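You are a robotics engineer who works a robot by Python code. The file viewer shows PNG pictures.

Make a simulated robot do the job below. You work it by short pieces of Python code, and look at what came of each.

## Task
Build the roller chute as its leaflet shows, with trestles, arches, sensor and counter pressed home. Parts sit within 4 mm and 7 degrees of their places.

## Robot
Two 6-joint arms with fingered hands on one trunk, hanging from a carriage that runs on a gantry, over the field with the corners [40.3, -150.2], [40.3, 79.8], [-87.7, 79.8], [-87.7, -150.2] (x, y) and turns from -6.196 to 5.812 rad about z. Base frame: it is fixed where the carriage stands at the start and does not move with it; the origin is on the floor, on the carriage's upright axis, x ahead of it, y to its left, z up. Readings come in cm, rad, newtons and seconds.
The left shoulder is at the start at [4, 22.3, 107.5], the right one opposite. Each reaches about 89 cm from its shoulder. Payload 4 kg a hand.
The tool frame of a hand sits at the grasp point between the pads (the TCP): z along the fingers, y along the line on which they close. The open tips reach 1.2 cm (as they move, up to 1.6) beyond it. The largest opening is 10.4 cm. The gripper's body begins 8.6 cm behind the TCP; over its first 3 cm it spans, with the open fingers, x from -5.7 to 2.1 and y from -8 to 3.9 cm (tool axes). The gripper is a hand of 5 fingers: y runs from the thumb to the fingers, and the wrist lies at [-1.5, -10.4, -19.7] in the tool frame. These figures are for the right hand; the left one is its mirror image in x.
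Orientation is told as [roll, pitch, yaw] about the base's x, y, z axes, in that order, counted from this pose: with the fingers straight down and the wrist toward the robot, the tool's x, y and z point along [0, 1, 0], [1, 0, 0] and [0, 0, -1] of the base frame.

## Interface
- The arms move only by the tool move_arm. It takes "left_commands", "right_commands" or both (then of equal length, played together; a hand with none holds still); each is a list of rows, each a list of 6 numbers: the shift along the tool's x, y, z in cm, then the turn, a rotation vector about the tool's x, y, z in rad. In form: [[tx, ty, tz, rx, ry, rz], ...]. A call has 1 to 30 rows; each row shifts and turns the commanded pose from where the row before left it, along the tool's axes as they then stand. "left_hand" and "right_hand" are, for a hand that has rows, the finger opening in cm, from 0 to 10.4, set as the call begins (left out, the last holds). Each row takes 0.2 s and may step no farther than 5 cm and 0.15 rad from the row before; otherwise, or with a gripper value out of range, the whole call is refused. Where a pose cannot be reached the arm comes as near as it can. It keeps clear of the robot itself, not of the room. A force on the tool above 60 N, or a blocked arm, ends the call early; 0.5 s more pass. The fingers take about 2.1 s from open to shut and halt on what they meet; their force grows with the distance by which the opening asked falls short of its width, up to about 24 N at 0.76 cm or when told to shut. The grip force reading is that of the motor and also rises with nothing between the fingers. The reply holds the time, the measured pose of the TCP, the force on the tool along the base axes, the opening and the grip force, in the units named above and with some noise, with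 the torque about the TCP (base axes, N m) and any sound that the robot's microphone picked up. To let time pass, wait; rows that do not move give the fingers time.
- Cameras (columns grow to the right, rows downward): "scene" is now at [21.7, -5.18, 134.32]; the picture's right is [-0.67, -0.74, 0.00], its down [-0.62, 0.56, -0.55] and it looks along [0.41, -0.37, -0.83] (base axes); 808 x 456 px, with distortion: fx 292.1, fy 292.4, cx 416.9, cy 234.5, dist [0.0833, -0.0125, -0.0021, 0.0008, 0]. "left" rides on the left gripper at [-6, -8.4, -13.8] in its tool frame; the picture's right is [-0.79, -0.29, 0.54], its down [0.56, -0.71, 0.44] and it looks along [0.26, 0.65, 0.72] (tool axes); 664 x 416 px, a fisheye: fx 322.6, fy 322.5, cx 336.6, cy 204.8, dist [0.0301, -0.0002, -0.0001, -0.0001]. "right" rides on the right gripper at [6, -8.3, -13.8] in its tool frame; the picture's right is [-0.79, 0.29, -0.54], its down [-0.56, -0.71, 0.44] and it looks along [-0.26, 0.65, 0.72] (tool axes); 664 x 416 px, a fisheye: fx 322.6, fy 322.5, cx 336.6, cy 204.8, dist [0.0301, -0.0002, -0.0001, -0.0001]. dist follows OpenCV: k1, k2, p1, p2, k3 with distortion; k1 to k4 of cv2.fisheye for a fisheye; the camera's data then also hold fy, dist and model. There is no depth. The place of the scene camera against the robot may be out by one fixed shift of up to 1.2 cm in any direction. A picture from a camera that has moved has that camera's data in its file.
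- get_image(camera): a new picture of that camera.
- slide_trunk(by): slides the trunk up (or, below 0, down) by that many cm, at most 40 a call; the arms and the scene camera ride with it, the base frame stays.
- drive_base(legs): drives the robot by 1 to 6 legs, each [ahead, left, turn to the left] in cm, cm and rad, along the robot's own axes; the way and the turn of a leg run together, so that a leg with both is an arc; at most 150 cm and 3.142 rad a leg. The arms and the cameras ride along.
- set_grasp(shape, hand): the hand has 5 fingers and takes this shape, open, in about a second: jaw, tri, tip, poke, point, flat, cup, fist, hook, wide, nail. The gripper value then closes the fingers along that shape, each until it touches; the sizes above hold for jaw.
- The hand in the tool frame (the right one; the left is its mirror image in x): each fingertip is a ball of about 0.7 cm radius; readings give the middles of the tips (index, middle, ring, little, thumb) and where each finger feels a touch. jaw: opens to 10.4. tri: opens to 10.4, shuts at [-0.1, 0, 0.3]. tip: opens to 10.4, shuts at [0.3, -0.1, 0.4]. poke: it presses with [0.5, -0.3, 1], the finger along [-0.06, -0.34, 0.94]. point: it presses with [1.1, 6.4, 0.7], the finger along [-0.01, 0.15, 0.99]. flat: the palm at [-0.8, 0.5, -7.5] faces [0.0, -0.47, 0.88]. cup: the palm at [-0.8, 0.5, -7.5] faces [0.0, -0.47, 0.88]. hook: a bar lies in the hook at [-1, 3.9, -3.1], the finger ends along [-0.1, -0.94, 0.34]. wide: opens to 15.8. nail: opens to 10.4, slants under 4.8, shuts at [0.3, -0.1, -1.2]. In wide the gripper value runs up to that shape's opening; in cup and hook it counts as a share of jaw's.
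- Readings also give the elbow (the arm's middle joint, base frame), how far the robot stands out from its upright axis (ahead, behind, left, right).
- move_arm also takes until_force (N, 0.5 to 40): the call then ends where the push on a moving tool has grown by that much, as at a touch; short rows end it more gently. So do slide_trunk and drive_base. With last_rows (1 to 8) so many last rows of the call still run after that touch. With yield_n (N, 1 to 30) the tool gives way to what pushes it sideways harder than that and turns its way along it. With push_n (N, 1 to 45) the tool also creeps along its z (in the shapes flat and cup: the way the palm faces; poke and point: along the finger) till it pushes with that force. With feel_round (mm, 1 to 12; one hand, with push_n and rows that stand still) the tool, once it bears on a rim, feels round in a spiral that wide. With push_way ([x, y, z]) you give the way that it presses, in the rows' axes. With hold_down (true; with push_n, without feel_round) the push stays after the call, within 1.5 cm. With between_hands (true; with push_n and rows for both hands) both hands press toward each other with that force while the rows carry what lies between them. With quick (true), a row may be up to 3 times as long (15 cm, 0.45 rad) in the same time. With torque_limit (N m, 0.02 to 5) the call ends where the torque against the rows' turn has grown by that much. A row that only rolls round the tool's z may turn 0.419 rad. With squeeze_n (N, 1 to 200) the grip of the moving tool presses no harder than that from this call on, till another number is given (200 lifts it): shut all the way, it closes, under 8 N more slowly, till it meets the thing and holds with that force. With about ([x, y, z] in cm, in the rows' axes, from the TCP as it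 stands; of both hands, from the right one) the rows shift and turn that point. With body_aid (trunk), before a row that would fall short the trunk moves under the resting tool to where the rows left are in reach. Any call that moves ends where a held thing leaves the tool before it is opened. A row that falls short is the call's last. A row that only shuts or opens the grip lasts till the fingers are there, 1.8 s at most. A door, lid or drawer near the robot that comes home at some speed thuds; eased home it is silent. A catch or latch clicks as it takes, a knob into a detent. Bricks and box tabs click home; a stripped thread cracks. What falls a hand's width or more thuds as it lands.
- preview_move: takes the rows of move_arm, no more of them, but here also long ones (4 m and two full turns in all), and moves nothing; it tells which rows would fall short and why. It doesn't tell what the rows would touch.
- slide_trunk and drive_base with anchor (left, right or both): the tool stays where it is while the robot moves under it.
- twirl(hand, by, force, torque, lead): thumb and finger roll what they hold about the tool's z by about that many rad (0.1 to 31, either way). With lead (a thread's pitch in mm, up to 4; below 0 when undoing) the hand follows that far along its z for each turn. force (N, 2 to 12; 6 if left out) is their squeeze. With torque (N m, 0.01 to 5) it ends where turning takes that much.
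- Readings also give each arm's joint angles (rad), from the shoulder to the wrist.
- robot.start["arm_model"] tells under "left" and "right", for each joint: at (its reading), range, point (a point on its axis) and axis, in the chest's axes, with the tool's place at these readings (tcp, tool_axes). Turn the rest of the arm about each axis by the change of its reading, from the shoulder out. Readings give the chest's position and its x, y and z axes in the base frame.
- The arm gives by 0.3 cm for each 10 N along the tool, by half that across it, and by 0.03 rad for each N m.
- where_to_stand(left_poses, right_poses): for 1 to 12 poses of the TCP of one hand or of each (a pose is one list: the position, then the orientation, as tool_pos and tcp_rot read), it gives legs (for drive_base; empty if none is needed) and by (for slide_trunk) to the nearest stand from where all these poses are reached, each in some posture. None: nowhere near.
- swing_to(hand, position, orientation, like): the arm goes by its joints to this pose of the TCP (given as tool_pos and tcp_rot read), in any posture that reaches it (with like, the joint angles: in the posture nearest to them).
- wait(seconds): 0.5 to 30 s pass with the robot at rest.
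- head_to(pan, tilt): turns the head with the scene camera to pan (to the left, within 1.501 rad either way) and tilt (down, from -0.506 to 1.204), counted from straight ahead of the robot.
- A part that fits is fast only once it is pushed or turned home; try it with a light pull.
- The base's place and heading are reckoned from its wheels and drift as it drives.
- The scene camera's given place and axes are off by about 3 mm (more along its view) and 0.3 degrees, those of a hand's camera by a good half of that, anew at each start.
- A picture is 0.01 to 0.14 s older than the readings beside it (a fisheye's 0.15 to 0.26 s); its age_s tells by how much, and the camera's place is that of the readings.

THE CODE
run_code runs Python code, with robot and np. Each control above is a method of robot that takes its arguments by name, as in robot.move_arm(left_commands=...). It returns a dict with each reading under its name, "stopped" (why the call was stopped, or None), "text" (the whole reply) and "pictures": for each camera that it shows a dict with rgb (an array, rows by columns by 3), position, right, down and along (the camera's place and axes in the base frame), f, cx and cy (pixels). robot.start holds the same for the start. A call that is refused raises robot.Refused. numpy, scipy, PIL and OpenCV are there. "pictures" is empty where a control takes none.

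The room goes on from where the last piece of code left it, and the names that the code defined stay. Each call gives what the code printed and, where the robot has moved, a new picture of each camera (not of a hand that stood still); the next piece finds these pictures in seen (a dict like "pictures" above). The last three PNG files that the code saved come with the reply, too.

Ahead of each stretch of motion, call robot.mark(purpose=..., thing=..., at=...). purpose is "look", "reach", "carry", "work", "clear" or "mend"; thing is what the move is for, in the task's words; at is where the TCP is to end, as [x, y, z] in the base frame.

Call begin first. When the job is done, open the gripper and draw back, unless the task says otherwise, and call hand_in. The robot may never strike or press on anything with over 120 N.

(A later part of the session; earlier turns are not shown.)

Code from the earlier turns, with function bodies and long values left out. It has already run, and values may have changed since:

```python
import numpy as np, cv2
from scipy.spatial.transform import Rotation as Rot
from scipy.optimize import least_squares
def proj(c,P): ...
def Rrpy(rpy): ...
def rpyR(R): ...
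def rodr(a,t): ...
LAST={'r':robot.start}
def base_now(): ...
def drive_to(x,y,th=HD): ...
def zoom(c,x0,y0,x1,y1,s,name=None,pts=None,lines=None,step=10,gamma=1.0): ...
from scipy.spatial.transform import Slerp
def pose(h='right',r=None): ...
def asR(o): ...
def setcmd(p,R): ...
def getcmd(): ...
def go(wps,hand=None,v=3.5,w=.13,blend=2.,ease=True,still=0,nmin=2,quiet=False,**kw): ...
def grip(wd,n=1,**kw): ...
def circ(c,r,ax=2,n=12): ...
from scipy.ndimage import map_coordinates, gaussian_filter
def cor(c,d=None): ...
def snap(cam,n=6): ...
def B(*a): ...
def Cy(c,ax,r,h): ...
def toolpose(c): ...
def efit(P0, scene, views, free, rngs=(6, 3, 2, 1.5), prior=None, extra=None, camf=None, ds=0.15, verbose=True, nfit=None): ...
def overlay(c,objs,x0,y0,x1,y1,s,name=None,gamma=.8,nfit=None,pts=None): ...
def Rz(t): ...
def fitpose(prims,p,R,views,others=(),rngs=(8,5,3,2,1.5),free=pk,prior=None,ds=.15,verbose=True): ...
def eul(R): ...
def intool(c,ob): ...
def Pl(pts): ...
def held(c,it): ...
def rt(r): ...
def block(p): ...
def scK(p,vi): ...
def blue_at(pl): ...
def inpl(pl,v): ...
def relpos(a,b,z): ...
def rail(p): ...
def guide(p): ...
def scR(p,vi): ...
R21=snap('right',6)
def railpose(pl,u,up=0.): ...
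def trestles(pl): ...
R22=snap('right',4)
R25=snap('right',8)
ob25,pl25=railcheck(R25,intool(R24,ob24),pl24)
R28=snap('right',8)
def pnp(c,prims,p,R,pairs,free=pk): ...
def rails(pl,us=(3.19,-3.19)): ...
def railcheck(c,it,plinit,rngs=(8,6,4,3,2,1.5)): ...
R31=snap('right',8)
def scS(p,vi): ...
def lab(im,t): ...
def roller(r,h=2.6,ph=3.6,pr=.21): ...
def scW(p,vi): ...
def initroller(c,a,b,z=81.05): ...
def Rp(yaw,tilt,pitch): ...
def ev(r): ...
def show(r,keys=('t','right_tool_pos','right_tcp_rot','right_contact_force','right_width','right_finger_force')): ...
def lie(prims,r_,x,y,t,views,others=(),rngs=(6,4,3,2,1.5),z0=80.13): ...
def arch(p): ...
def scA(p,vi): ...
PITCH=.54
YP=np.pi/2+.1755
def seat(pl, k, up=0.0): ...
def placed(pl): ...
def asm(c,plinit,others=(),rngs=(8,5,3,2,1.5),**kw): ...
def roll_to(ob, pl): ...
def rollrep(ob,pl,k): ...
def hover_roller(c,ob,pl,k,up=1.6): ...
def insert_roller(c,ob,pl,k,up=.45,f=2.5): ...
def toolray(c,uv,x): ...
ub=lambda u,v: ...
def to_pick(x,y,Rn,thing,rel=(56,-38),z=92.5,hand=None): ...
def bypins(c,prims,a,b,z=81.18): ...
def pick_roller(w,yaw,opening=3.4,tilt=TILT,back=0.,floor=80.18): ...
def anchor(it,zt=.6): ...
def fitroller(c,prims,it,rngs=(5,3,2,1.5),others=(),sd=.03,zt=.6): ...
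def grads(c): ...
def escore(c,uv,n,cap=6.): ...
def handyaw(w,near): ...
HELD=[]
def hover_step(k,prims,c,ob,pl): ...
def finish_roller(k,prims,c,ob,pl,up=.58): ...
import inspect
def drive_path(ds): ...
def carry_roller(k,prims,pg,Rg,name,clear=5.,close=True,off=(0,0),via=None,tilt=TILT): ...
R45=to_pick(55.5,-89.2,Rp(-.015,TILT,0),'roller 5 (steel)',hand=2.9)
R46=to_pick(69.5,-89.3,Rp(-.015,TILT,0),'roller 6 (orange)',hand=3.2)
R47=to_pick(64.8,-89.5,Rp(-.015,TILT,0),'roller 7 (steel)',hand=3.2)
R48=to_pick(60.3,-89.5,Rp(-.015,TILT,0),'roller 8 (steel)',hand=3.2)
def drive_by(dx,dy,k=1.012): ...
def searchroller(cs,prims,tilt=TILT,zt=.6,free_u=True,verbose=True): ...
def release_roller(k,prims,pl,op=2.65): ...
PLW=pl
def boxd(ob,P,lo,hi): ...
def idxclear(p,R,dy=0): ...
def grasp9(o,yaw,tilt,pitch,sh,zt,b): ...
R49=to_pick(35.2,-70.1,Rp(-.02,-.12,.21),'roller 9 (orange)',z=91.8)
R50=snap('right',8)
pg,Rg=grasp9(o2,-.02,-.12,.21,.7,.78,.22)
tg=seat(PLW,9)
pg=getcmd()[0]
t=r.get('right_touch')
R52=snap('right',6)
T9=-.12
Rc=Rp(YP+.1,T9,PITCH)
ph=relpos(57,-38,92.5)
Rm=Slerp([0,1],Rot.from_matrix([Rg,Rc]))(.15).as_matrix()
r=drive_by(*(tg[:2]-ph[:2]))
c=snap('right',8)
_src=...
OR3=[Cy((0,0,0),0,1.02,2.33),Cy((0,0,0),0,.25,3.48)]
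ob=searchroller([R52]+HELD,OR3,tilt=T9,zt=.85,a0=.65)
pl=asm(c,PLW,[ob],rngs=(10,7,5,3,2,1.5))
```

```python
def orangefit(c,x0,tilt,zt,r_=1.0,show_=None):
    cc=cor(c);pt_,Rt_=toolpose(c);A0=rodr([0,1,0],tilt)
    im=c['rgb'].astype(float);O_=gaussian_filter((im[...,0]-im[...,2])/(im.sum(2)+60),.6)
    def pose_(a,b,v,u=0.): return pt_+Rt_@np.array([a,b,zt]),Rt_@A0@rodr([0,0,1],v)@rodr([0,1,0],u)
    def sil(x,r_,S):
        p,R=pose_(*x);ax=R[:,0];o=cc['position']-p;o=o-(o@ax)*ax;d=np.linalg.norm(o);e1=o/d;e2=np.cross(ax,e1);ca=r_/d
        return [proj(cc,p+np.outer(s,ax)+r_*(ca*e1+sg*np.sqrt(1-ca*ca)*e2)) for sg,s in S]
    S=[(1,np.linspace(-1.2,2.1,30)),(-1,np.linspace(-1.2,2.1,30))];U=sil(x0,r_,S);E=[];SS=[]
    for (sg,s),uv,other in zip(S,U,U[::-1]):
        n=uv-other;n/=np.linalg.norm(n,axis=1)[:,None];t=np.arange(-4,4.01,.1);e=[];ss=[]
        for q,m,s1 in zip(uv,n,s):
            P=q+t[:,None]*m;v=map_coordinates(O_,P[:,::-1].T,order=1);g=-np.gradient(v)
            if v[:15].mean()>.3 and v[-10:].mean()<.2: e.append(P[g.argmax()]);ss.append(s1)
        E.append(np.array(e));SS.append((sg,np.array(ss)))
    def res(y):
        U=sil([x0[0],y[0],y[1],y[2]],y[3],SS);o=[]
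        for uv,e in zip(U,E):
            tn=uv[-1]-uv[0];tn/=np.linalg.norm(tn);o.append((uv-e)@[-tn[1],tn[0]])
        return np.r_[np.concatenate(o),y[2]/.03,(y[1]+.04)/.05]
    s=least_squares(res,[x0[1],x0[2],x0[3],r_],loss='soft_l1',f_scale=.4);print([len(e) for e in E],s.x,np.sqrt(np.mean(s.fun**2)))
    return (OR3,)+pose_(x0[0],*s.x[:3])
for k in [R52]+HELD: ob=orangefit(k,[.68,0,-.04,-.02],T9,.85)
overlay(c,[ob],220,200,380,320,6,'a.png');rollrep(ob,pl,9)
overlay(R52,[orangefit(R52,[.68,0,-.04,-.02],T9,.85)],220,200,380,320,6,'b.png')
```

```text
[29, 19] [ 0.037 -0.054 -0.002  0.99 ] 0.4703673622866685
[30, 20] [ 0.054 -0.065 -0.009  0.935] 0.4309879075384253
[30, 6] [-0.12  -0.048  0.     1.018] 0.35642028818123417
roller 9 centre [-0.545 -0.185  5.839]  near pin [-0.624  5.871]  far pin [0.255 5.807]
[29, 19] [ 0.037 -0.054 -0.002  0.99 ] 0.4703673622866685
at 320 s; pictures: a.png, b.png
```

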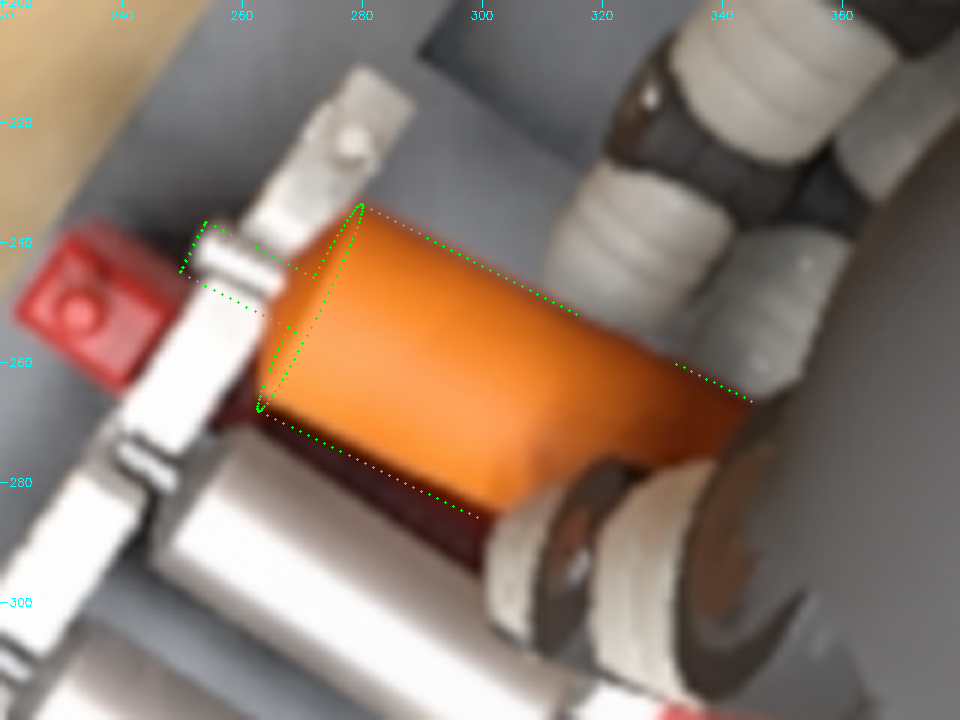

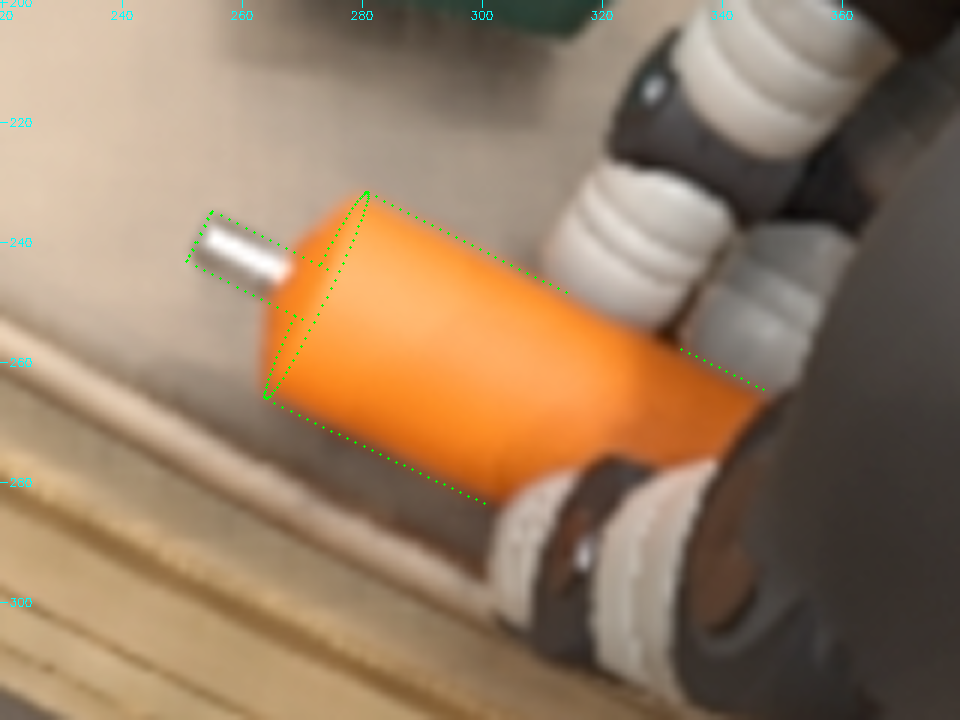

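```python
IT9=(np.array([.68,-.03,.85]),rodr([0,1,0],T9)@rodr([0,0,1],-.055))
ob=(OR3,)+held(c,IT9)
r=hover_roller(c,ob,pl,9,1.7)
c=snap('right',8);ob=(OR3,)+held(c,IT9);pl=asm(c,pl,[ob],rngs=(6,4,3,2,1.5));print(pl[1],eul(pl[2])[2]);rollrep(ob,pl,9)
rollrep(orangefit(c,[.68,0,-.04,-.02],T9,.85),pl,9)
overlay(c,[ob,pl]+trestles(pl)+rails(pl)+placed(pl),200,170,380,340,6,'a.png')
```

```text
t=321.6; tool_pos=[48.84, -5.47, 88.45]; tcp_rot=[0.084, 0.543, 1.677]; contact_force=[0.5, 0.4, 0.6]; width=1.02; finger_force=9.6
n 775 rms 0.39 | x=-0.140(0.006) y=0.098(0.007) z=-0.191(0.019) rz=-0.002(0.001)
[ 51.788 -26.83   81.105] 0.17445084555262003
roller 9 centre [ 0.002 -0.048  1.708]  near pin [-0.042  1.704]  far pin [-0.054  1.712]
code129:18: RuntimeWarning: invalid value encountered in divide
  tn=uv[-1]-uv[0];tn/=np.linalg.norm(tn);o.append((uv-e)@[-tn[1],tn[0]])
Traceback (most recent call last):
  File "code130", line 5, in <module>
    rollrep(orangefit(c,[.68,0,-.04,-.02],T9,.85),pl,9)
            ~~~~~~~~~^^^^^^^^^^^^^^^^^^^^^^^^^^^^
  File "code129", line 20, in orangefit
    s=least_squares(res,[x0[1],x0[2],x0[3],r_],loss='soft_l1',f_scale=.4);print([len(e) for e in E],s.x,np.sqrt(np.mean(s.fun**2)))
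ValueError: Residuals are not finite in the initial point.
at 322 s; pictures: scene, right
```

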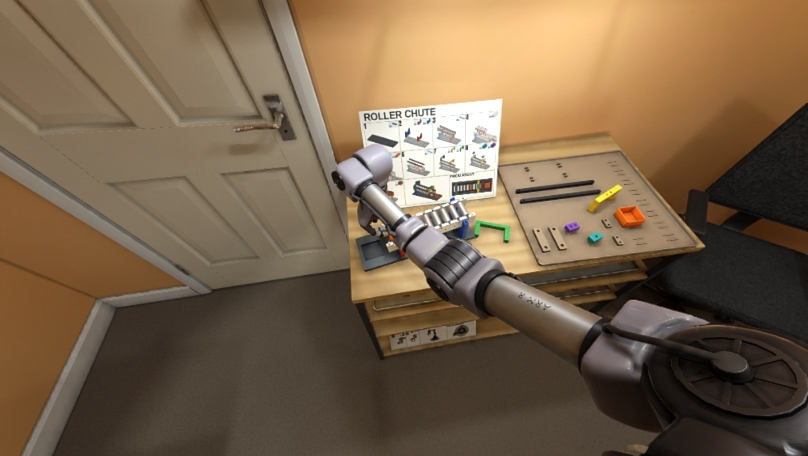

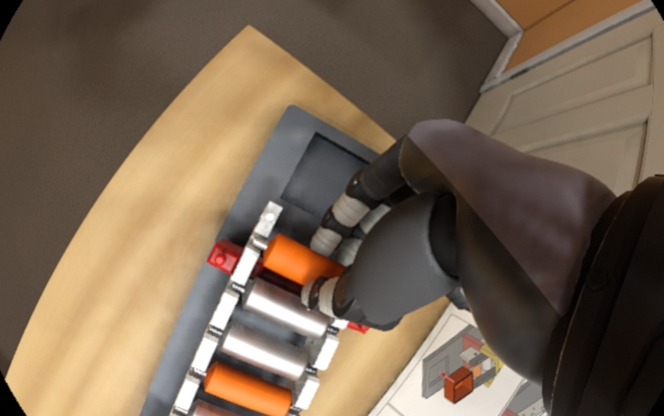

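```python
overlay(c,[ob,pl]+trestles(pl)+rails(pl)+placed(pl),200,170,380,340,6,'a.png')
p_,R_=toolpose(c);Rr=railpose(pl,0)[1]
for nm,q in (('mid tip',[-.96,1.55,.35]),('mid dip',[-1,3.0,-.5]),('thumb',[0,-1.41,.41])): print(nm,Rr.T@(p_+R_@q-seat(pl,9)))
```

```text
mid tip [1.777 1.418 1.345]
mid dip [2.001 3.079 1.486]
thumb [ 0.649 -1.178  2.638]
at 322 s; pictures: a.png
```

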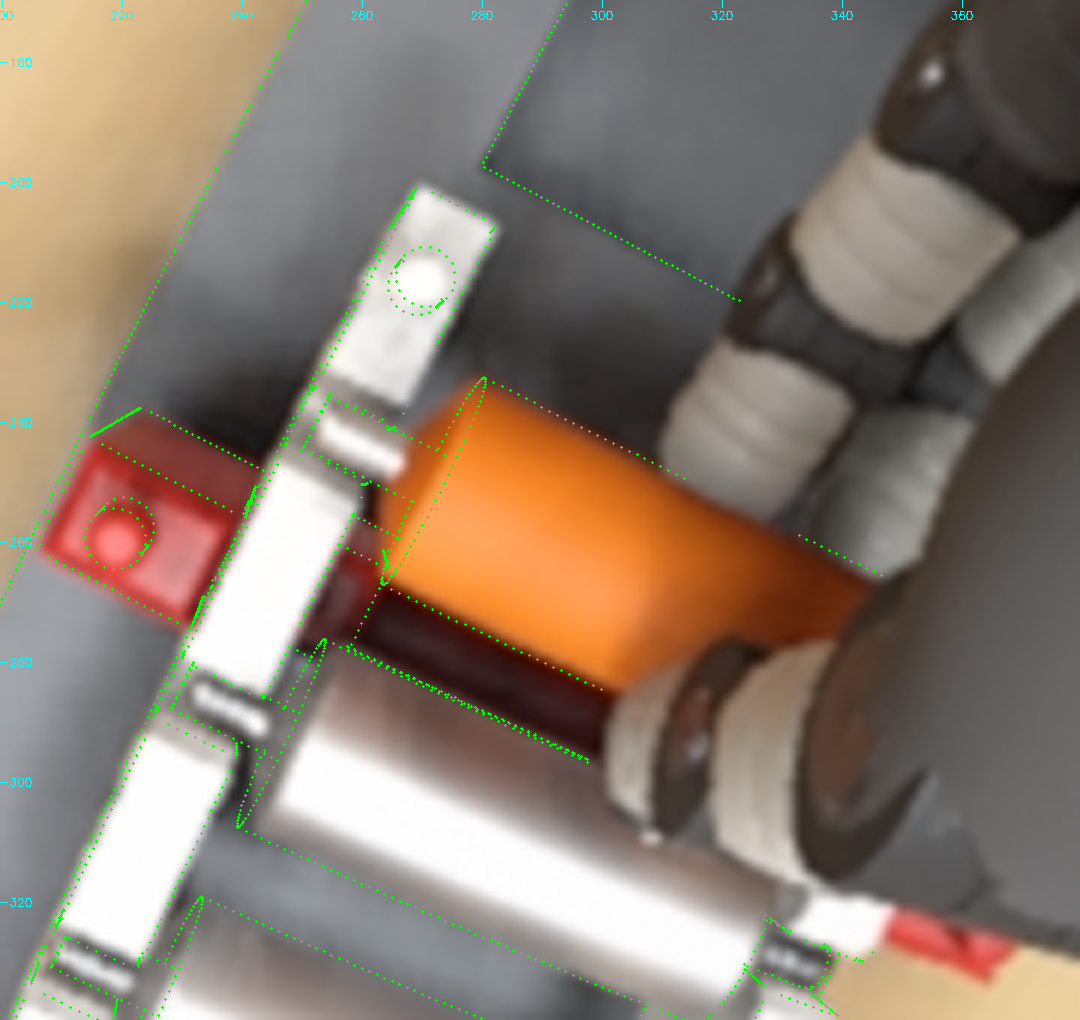

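```python
c,ob,pl,ok=finish_roller(9,OR3,c,ob,pl,up=.52);print(ok,pl[1],LAST['r'].get('right_touch'))
```

```text
t=322.7; tool_pos=[48.82, -5.41, 87.21]; tcp_rot=[0.086, 0.544, 1.68]; contact_force=[0.0, -0.9, -0.3]; width=1.04; finger_force=10.1
roller 9 centre [-0.035  0.02   0.603]  near pin [0.026 0.6  ]  far pin [0.014 0.607]
True [ 51.874 -26.704  81.14 ] [[0.56, 0.84, 0.42], [-0.94, 0.99, 0.52], None, None, [0.01, -0.93, 0.47]]
at 323 s; pictures: scene, right, b.png
```

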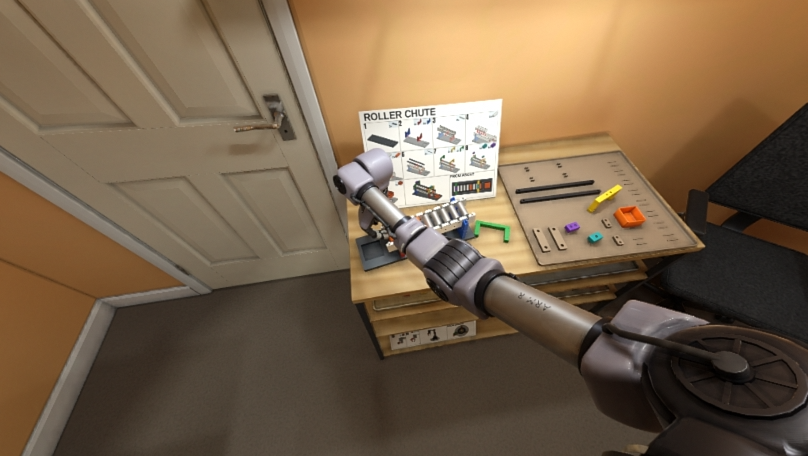

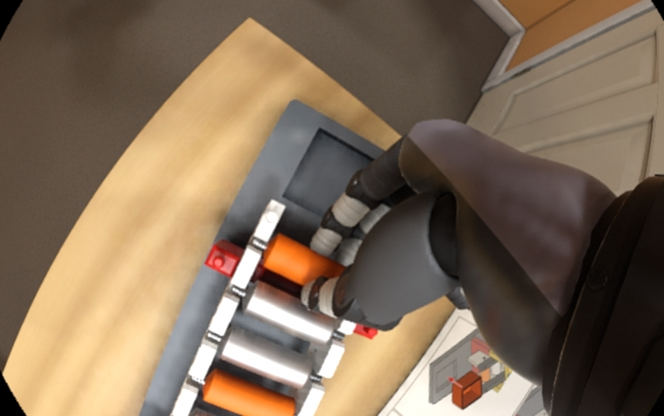

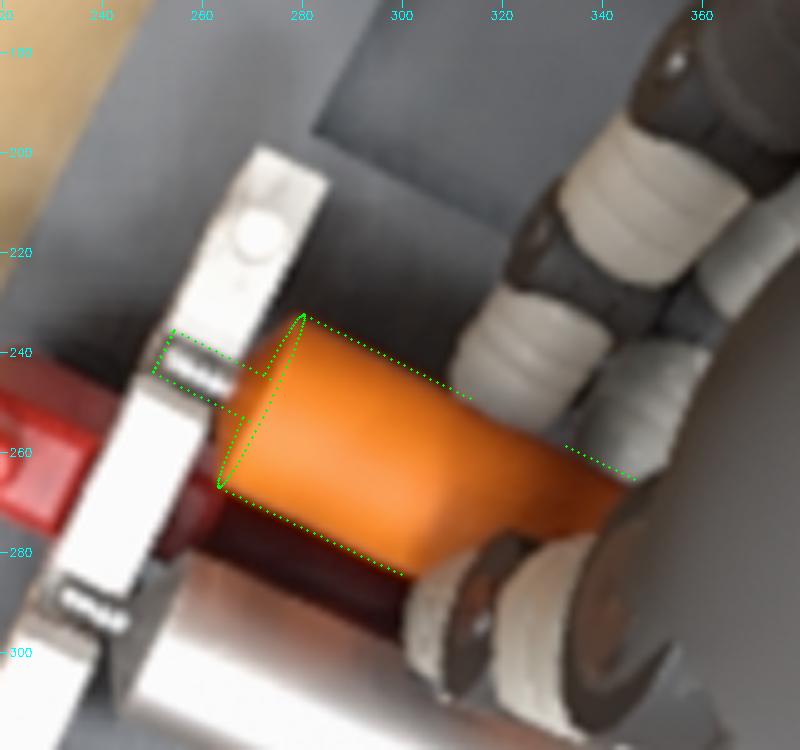

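```python
c,pl=release_roller(9,OR3,pl,2.65);PLW=pl;print(pl[1]);C9=c
```

```text
t=324.8; tool_pos=[48.81, -5.5, 87.22]; tcp_rot=[0.085, 0.542, 1.679]; contact_force=[-0.2, 0.2, -0.4]; width=2.68; finger_force=0.0
[[0.81, 1.98, 0.42], [-0.92, 2.13, 0.4], [-2.56, -0.71, -5.58], [-4.21, -0.88, -6.17], [0.01, -2.07, 0.34]] [('right_touch', [None, None, None, None, [-0.64, -2.3, 1.11]])]
t=326.1; tool_pos=[48.76, -4.14, 91.92]; tcp_rot=[0.085, 0.542, 1.679]; contact_force=[-0.4, -0.3, 0.4]; width=2.68; finger_force=0.0
n 921 rms 0.33 | x=0.094(0.005) y=-0.091(0.007) z=0.200(0.022) rz=-0.002(0.001)
n 320 rms 0.45 | x=-0.076(0.009) y=0.034(0.007) rz=-0.012(0.005)
roller 9 centre [-0.068  0.046  0.005]  near pin [0.084 0.009]  far pin [0.009 0.001]
[ 51.949 -26.799  81.34 ]
at 326 s; pictures: scene, right, a.png
```

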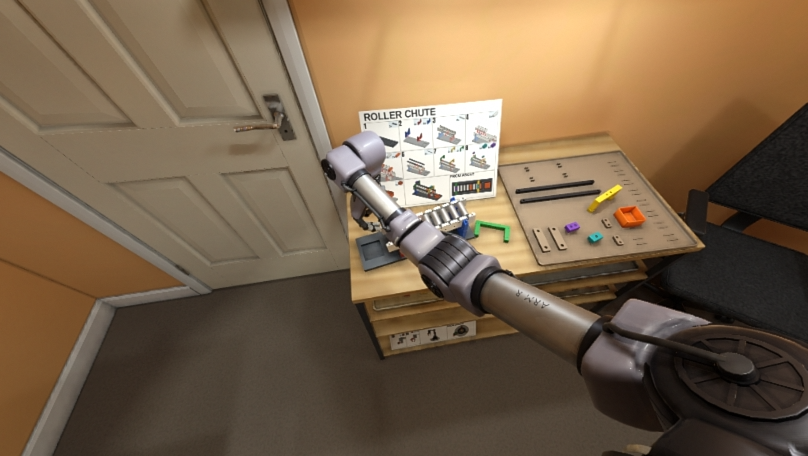

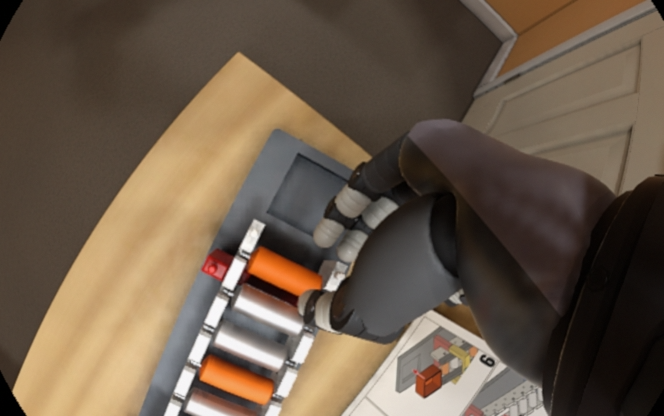

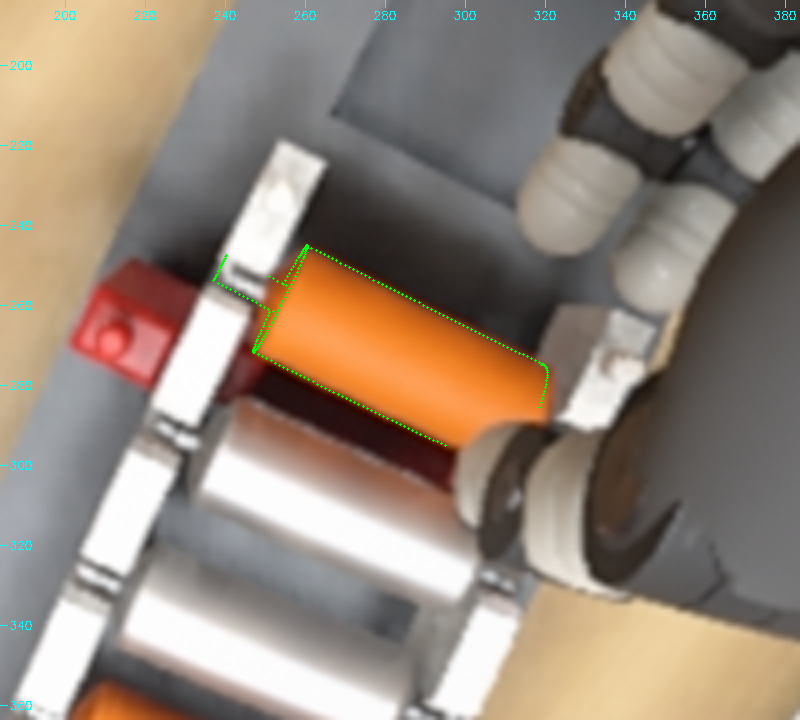

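```python
zoom(R25,0,0,664,416,2,'a.png',step=20);zoom(R31,0,0,664,416,2,'b.png',step=20)
print(rpyR(toolpose(R25)[1]),rpyR(toolpose(R31)[1]),intool(R25,ob25)[0],rpyR(toolpose(R22)[1]),toolpose(R22)[0])
zoom(R48,0,150,170,280,7,'s.png',gamma=.6)
```

```text
[-0.089 -0.085  0.214] [-0.102 -0.124  0.274] [-0.039 -0.106  1.974] [-0.002  0.004 -0.016] [ 67.575 -64.122  82.245]
at 326 s; pictures: a.png, b.png, s.png
```

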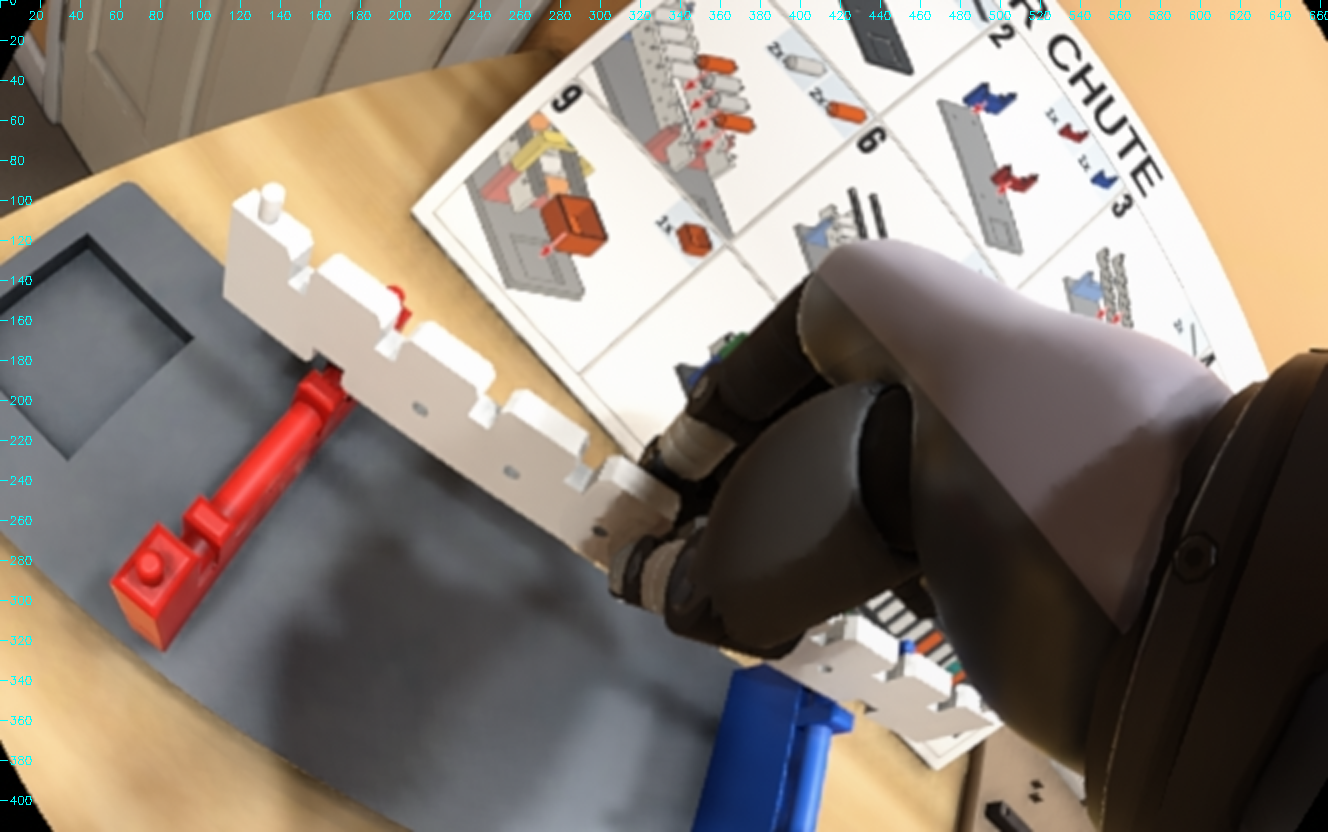

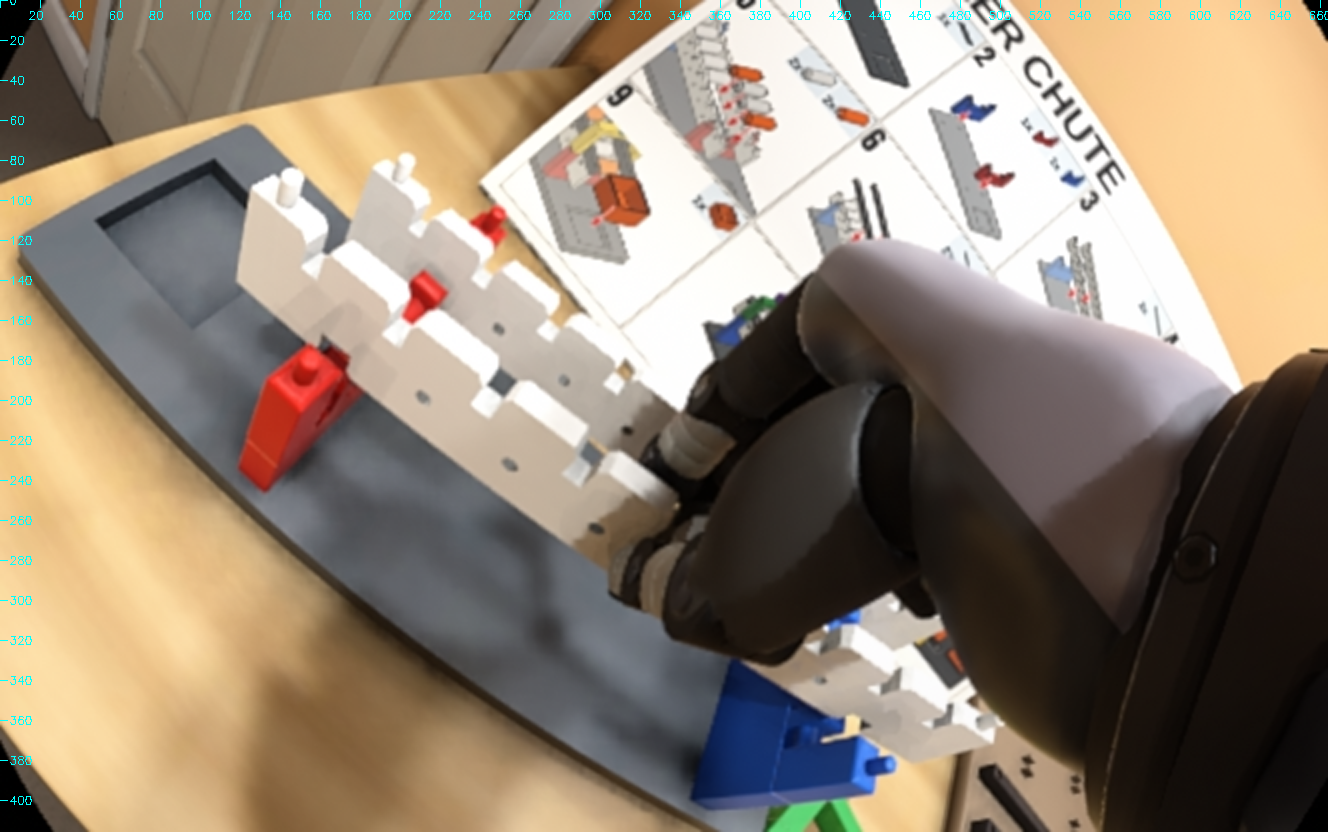

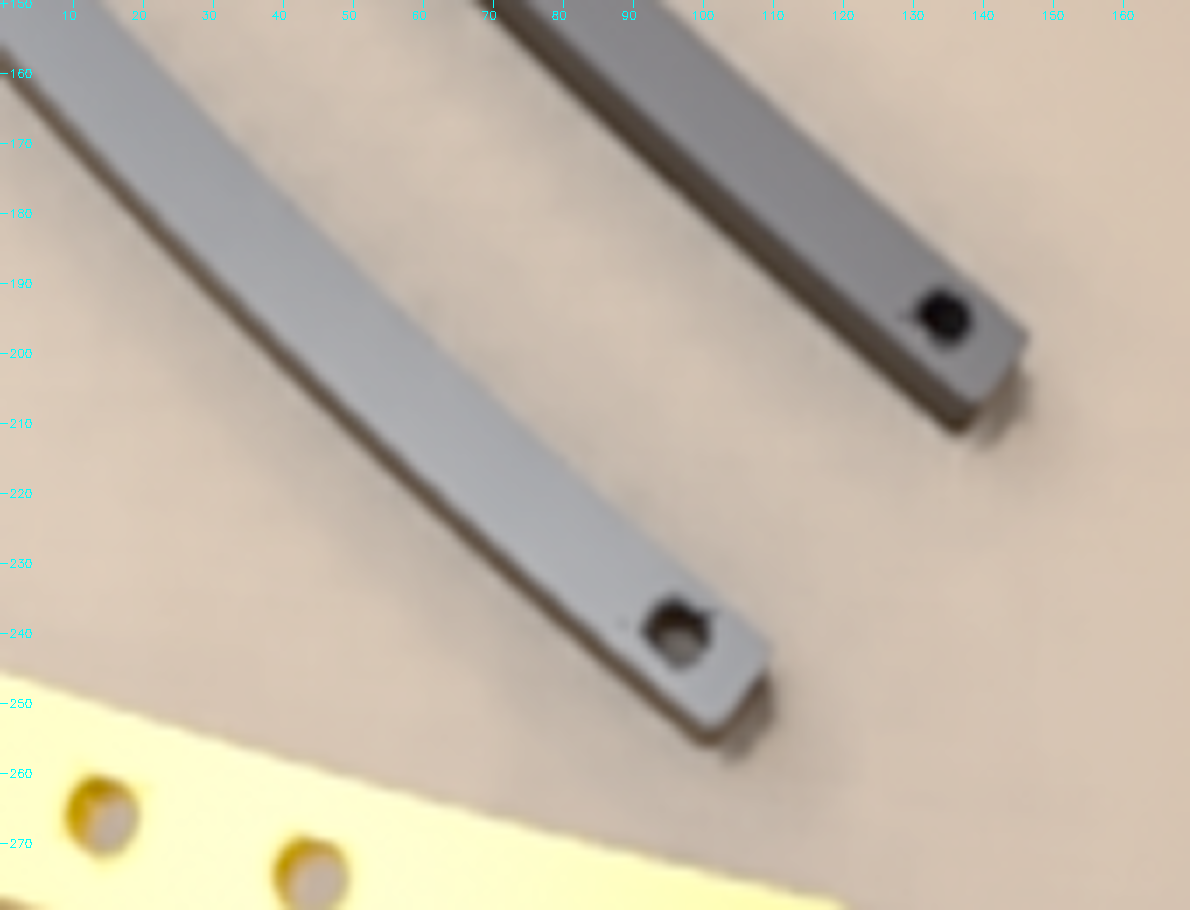

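```python
zoom(R49,200,0,440,140,6,'a.png',gamma=.55);zoom(R50,330,40,490,120,8,'b.png',gamma=.55)
def guide2(p): return [B(-p['gt'],p['gt'],-p['gL'],p['gL'],-p['gH'],0)]+[Pl(circ((0,k*p['pg'],0),p['gr'],n=20)) for k in (-1,1)]
GV=[R45,R47,R48,R49,R46,R21,R28]
G0=dict(gt=.55,gL=13.6,gH=1.0,pg=12.75,gr=.32,zt=81.42,x1=62.36,x2=57.85,y1=-64.15,y2=-64.15,a1=-.014,a2=-.014)
for i in range(len(GV)): G0.update({'dx%d'%i:0.,'dy%d'%i:0.,'dz%d'%i:0.})
def scG(p,vi):
    d=np.array([p['dx%d'%vi],p['dy%d'%vi],p['dz%d'%vi]]);g=guide2(p)
    return [(g,np.array([p['x1'],p['y1'],p['zt']])+d,Rz(p['a1'])),(g,np.array([p['x2'],p['y2'],p['zt']])+d,Rz(p['a2']))]
pri={k:(0,.1) for k in G0 if k[0]=='d'}
G1=efit(G0,scG,GV,list(G0),rngs=(6,4,3,2,1.5),prior=pri,ds=.15)
overlay(R48,scG(G1,2),60,170,170,270,9,'s.png',gamma=.6)
```

```text
n 4184 rms 0.22 | gt=0.550(0.003) gL=13.574(0.040) gH=1.209(0.010) pg=12.680(0.039) gr=0.341(0.007) zt=81.308(0.092) x1=62.309(0.050) x2=57.805(0.041) y1=-64.095(0.046) y2=-64.022(0.046) a1=-0.015(0.000) a2=-0.015(0.001) dx0=0.003(0.048) dy0=-0.060(0.050) dz0=0.007(0.051) dx1=-0.207(0.040) dy1=0.049(0.049) dz1=-0.066(0.059) dx2=-0.015(0.041) dy2=0.050(0.049) dz2=0.149(0.052) dx3=0.010(0.081) dy3=0.073(0.058) dz3=0.044(0.059) dx4=-0.047(0.049) dy4=-0.001(0.049) dz4=-0.034(0.068) dx5=0.090(0.043) dy5=-0.026(0.060) dz5=-0.033(0.054) dx6=0.166(0.051) dy6=-0.084(0.062) dz6=-0.068(0.073)
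at 326 s; pictures: a.png, b.png, s.png
```

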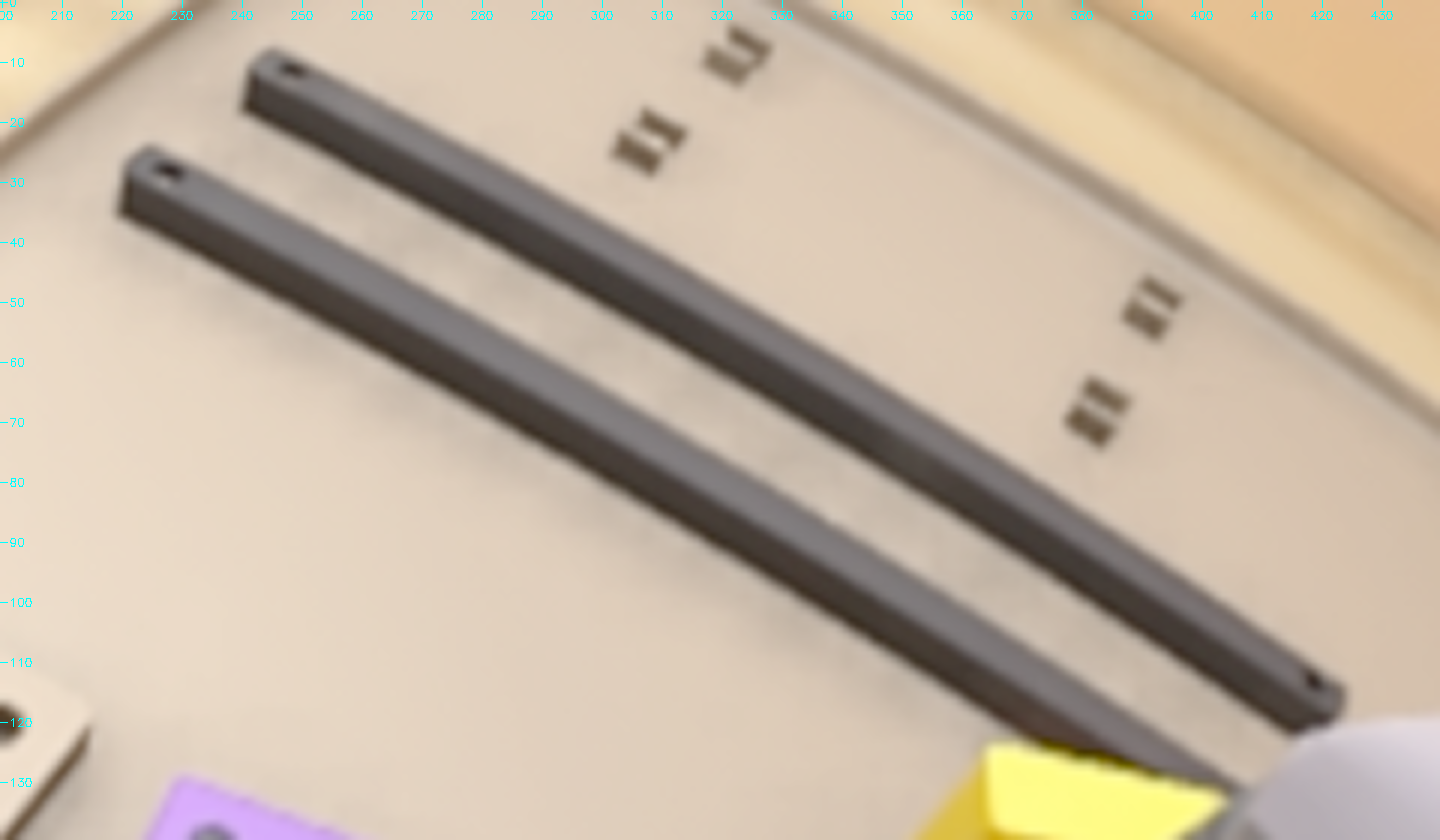

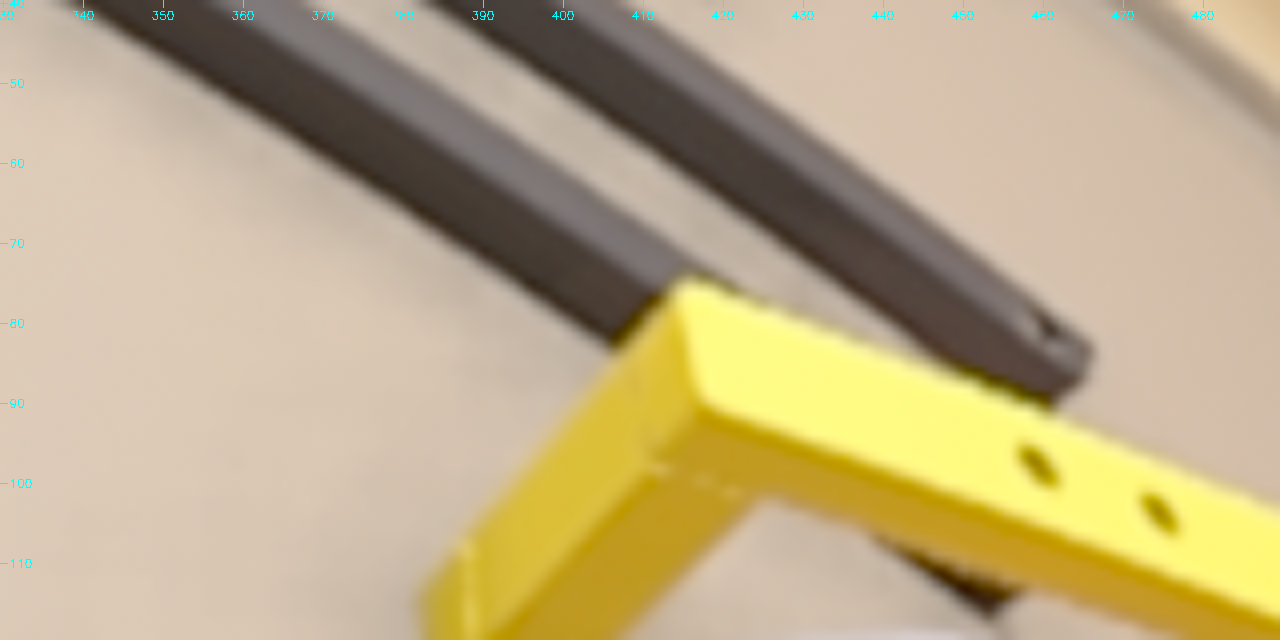

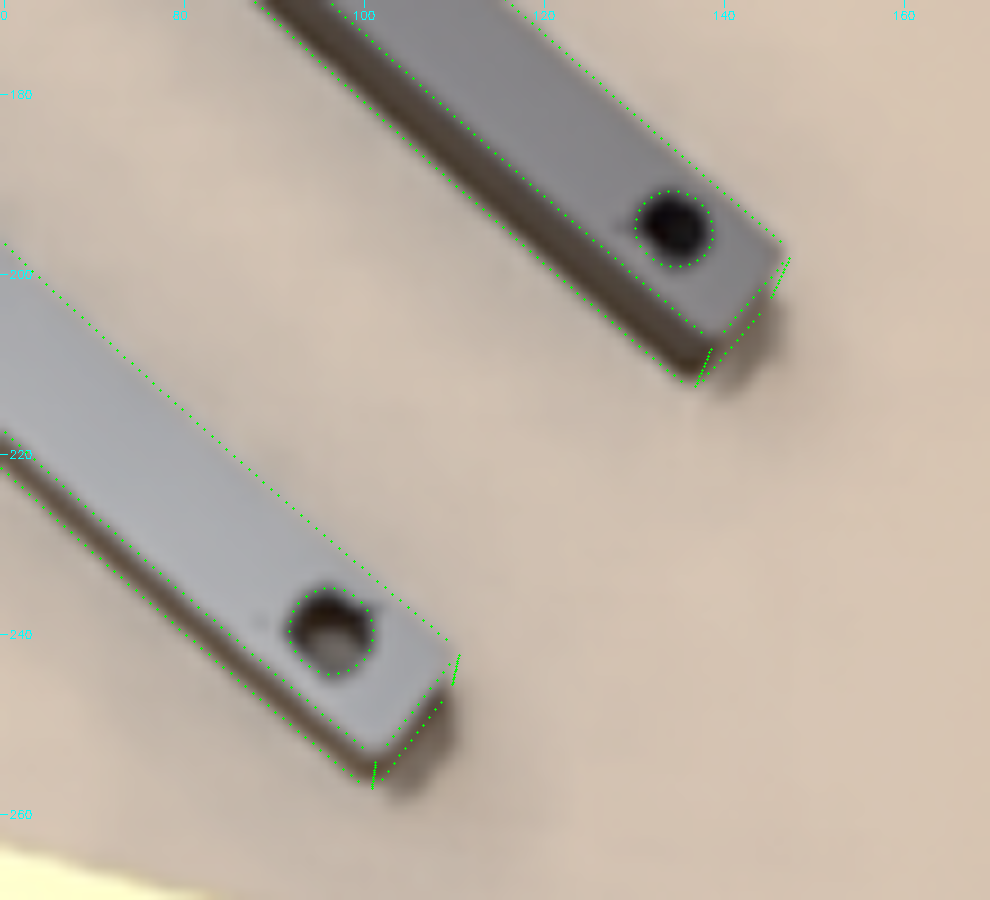

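```python
GD=dict(gt=.55,gL=13.59,gH=1.2,pg=12.72,gr=.34)
GUIDE=[B(-.55,.55,-13.59,13.59,0,1.2)]+[Pl(circ((0,k*12.72,1.2),.34,n=20)) for k in (-1,1)]
Rg=Rrpy([0,-.05,-.015])
R53=to_pick(62.2,-65.5,Rg,'guide 1',z=92.,hand=2.3)
g1=fitpose(GUIDE,[62.31,-64.1,80.15],Rz(-.015),[R53],rngs=(8,5,3,2,1.5),free=('x','y','z','rz'),prior={'z':(0,.1)});print(g1[1],eul(g1[2]))
g2=fitpose(GUIDE,[57.8,-64.05,80.15],Rz(-.015),[R53],rngs=(8,5,3,2,1.5),free=('x','y','z','rz'),prior={'z':(0,.1)});print(g2[1],eul(g2[2]))
overlay(R53,[g1,g2],0,100,500,416,3,'a.png')
```

```text
t=329.3; tool_pos=[47.31, -5.6, 91.98]; tcp_rot=[0.001, -0.052, -0.014]; contact_force=[0.4, 0.0, -0.2]; width=2.43; finger_force=0.0
t=332.9; tool_pos=[63.12, -66.97, 92.02]; tcp_rot=[0.0, -0.052, -0.016]; contact_force=[0.4, 0.5, 0.6]; width=2.43; finger_force=0.0
n 573 rms 0.17 | x=0.120(0.013) y=0.145(0.021) z=0.082(0.036) rz=-0.001(0.001)
[ 62.43  -63.955  80.232] [ 0.     0.    -0.016]
n 471 rms 0.24 | x=0.117(0.014) y=0.152(0.044) z=0.107(0.088) rz=-0.002(0.001)
[ 57.917 -63.898  80.257] [ 0.     0.    -0.017]
at 333 s; pictures: scene, right, left, a.png
```

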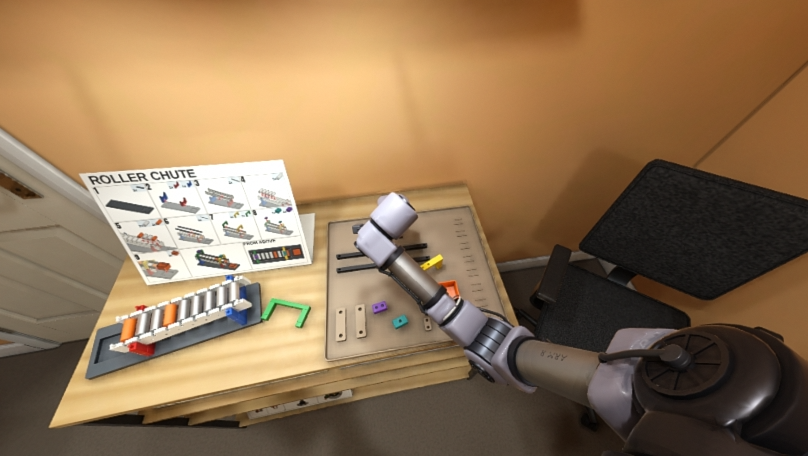

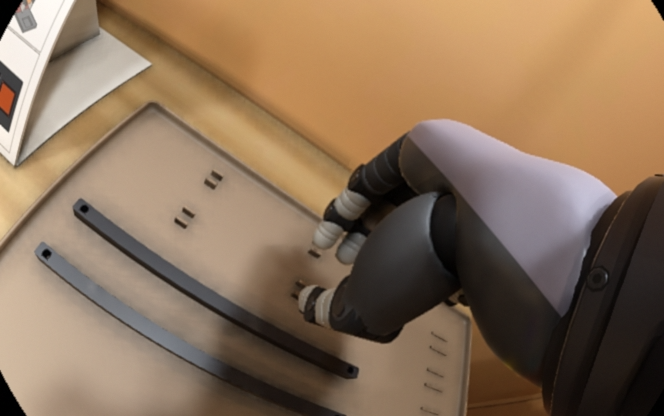

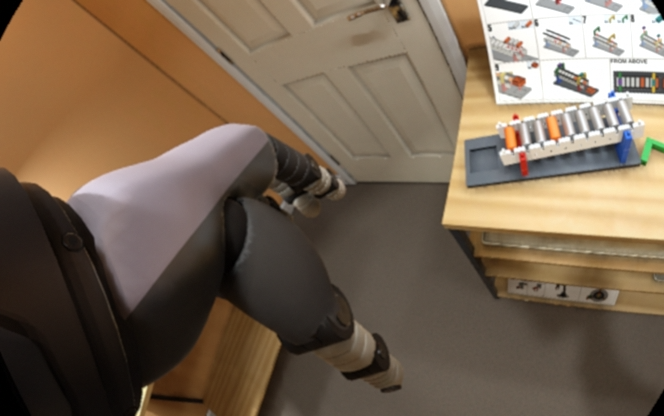

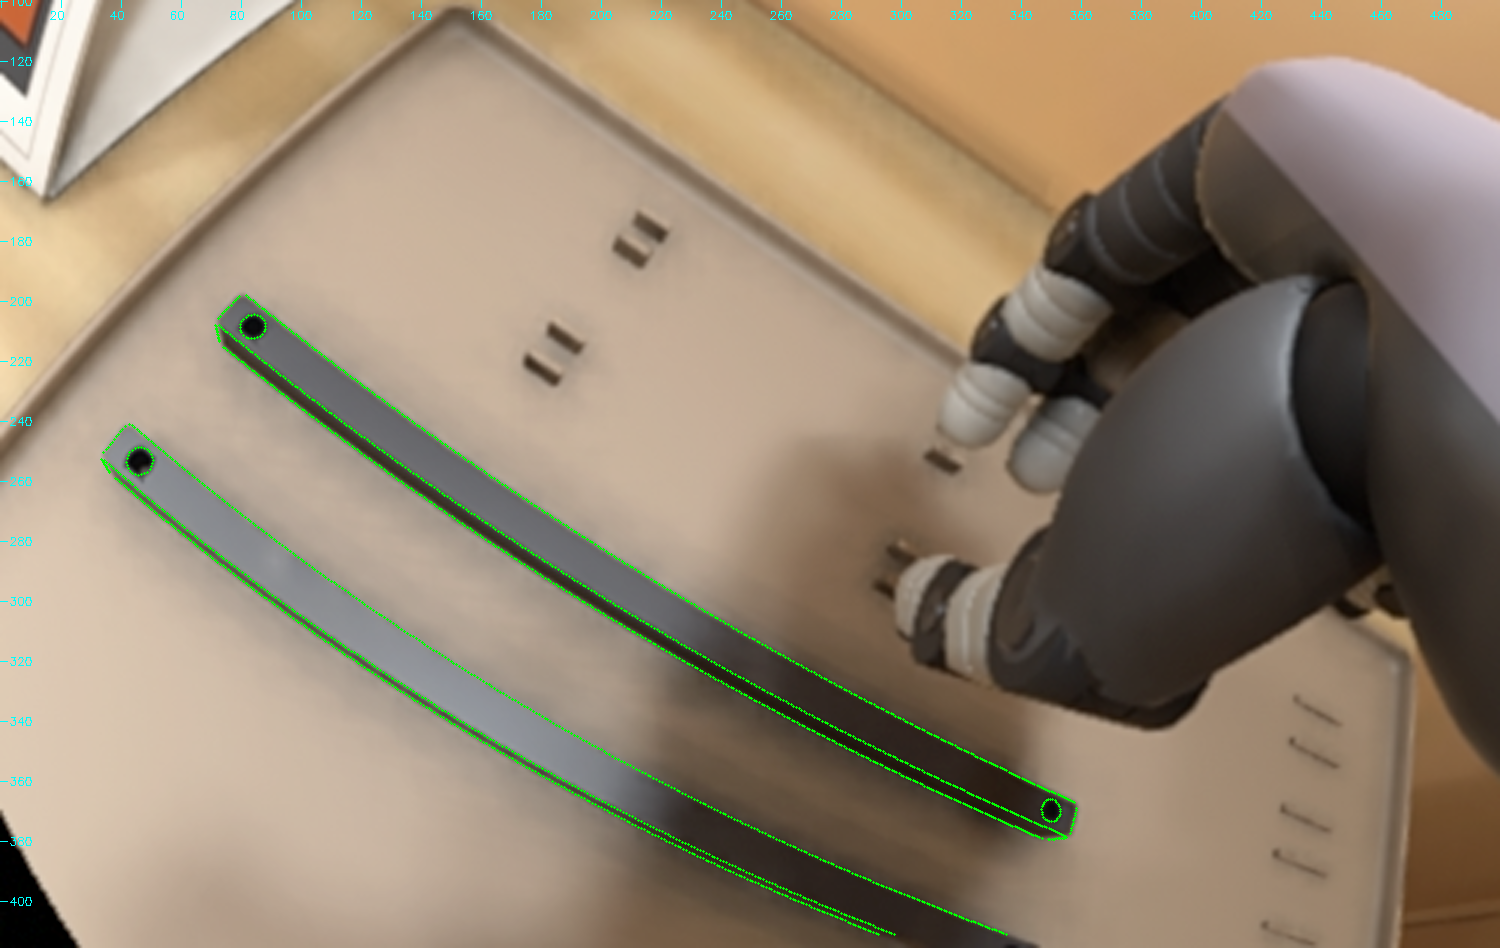

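```python
def drive_by(dx,dy,k=1.0):
    bx,by,bt=base_now();r=drive_to(bx+dx*k,by+dy*k,bt);setcmd(*pose());show(r);return r
def pick_guide(g,name,off=-1.4):
    yaw=eul(g[2])[2];Rg=Rrpy([0,-.05,yaw]);pg=inpl(g,[.05,off,0]);pg[2]=81.47
    robot.mark(purpose='reach',thing=name,at=pg.tolist())
    r=go([(pg+[0,0,3.],Rg),(pg+[0,0,.8],Rg)],v=3,quiet=True)
    r=go([(pg,Rg)],v=.3,until_force=2.5,ease=False);print(r.get('right_touch'))
    return pg,Rg
pg,Rg=pick_guide(g1,'guide 1')
c=snap('right',6);g=fitpose(GUIDE,g1[1],g1[2],[c],rngs=(8,5,3,2,1.5),free=('x','y','z','rz'));print(intool(c,g)[0])
overlay(c,[g],60,100,520,400,3,'a.png')
```

```text
t=335.7; tool_pos=[62.51, -65.28, 81.81]; tcp_rot=[0.0, -0.052, -0.016]; contact_force=[-1.0, 0.1, 1.8]; width=2.17; finger_force=0.0
   >> ["stopped in row 3 (right hand): the force on the tool changed by as much as was asked; the commanded pose now lies on the row's line, as far along as the tool got"]
[None, None, None, None, [0.4, -2.28, 1.23]]
n 447 rms 0.20 | x=-0.022(0.014) y=-0.311(0.019) z=-0.007(0.022) rz=0.002(0.000)
[ 1.113 -0.306  1.465]
at 336 s; pictures: scene, right, a.png
```

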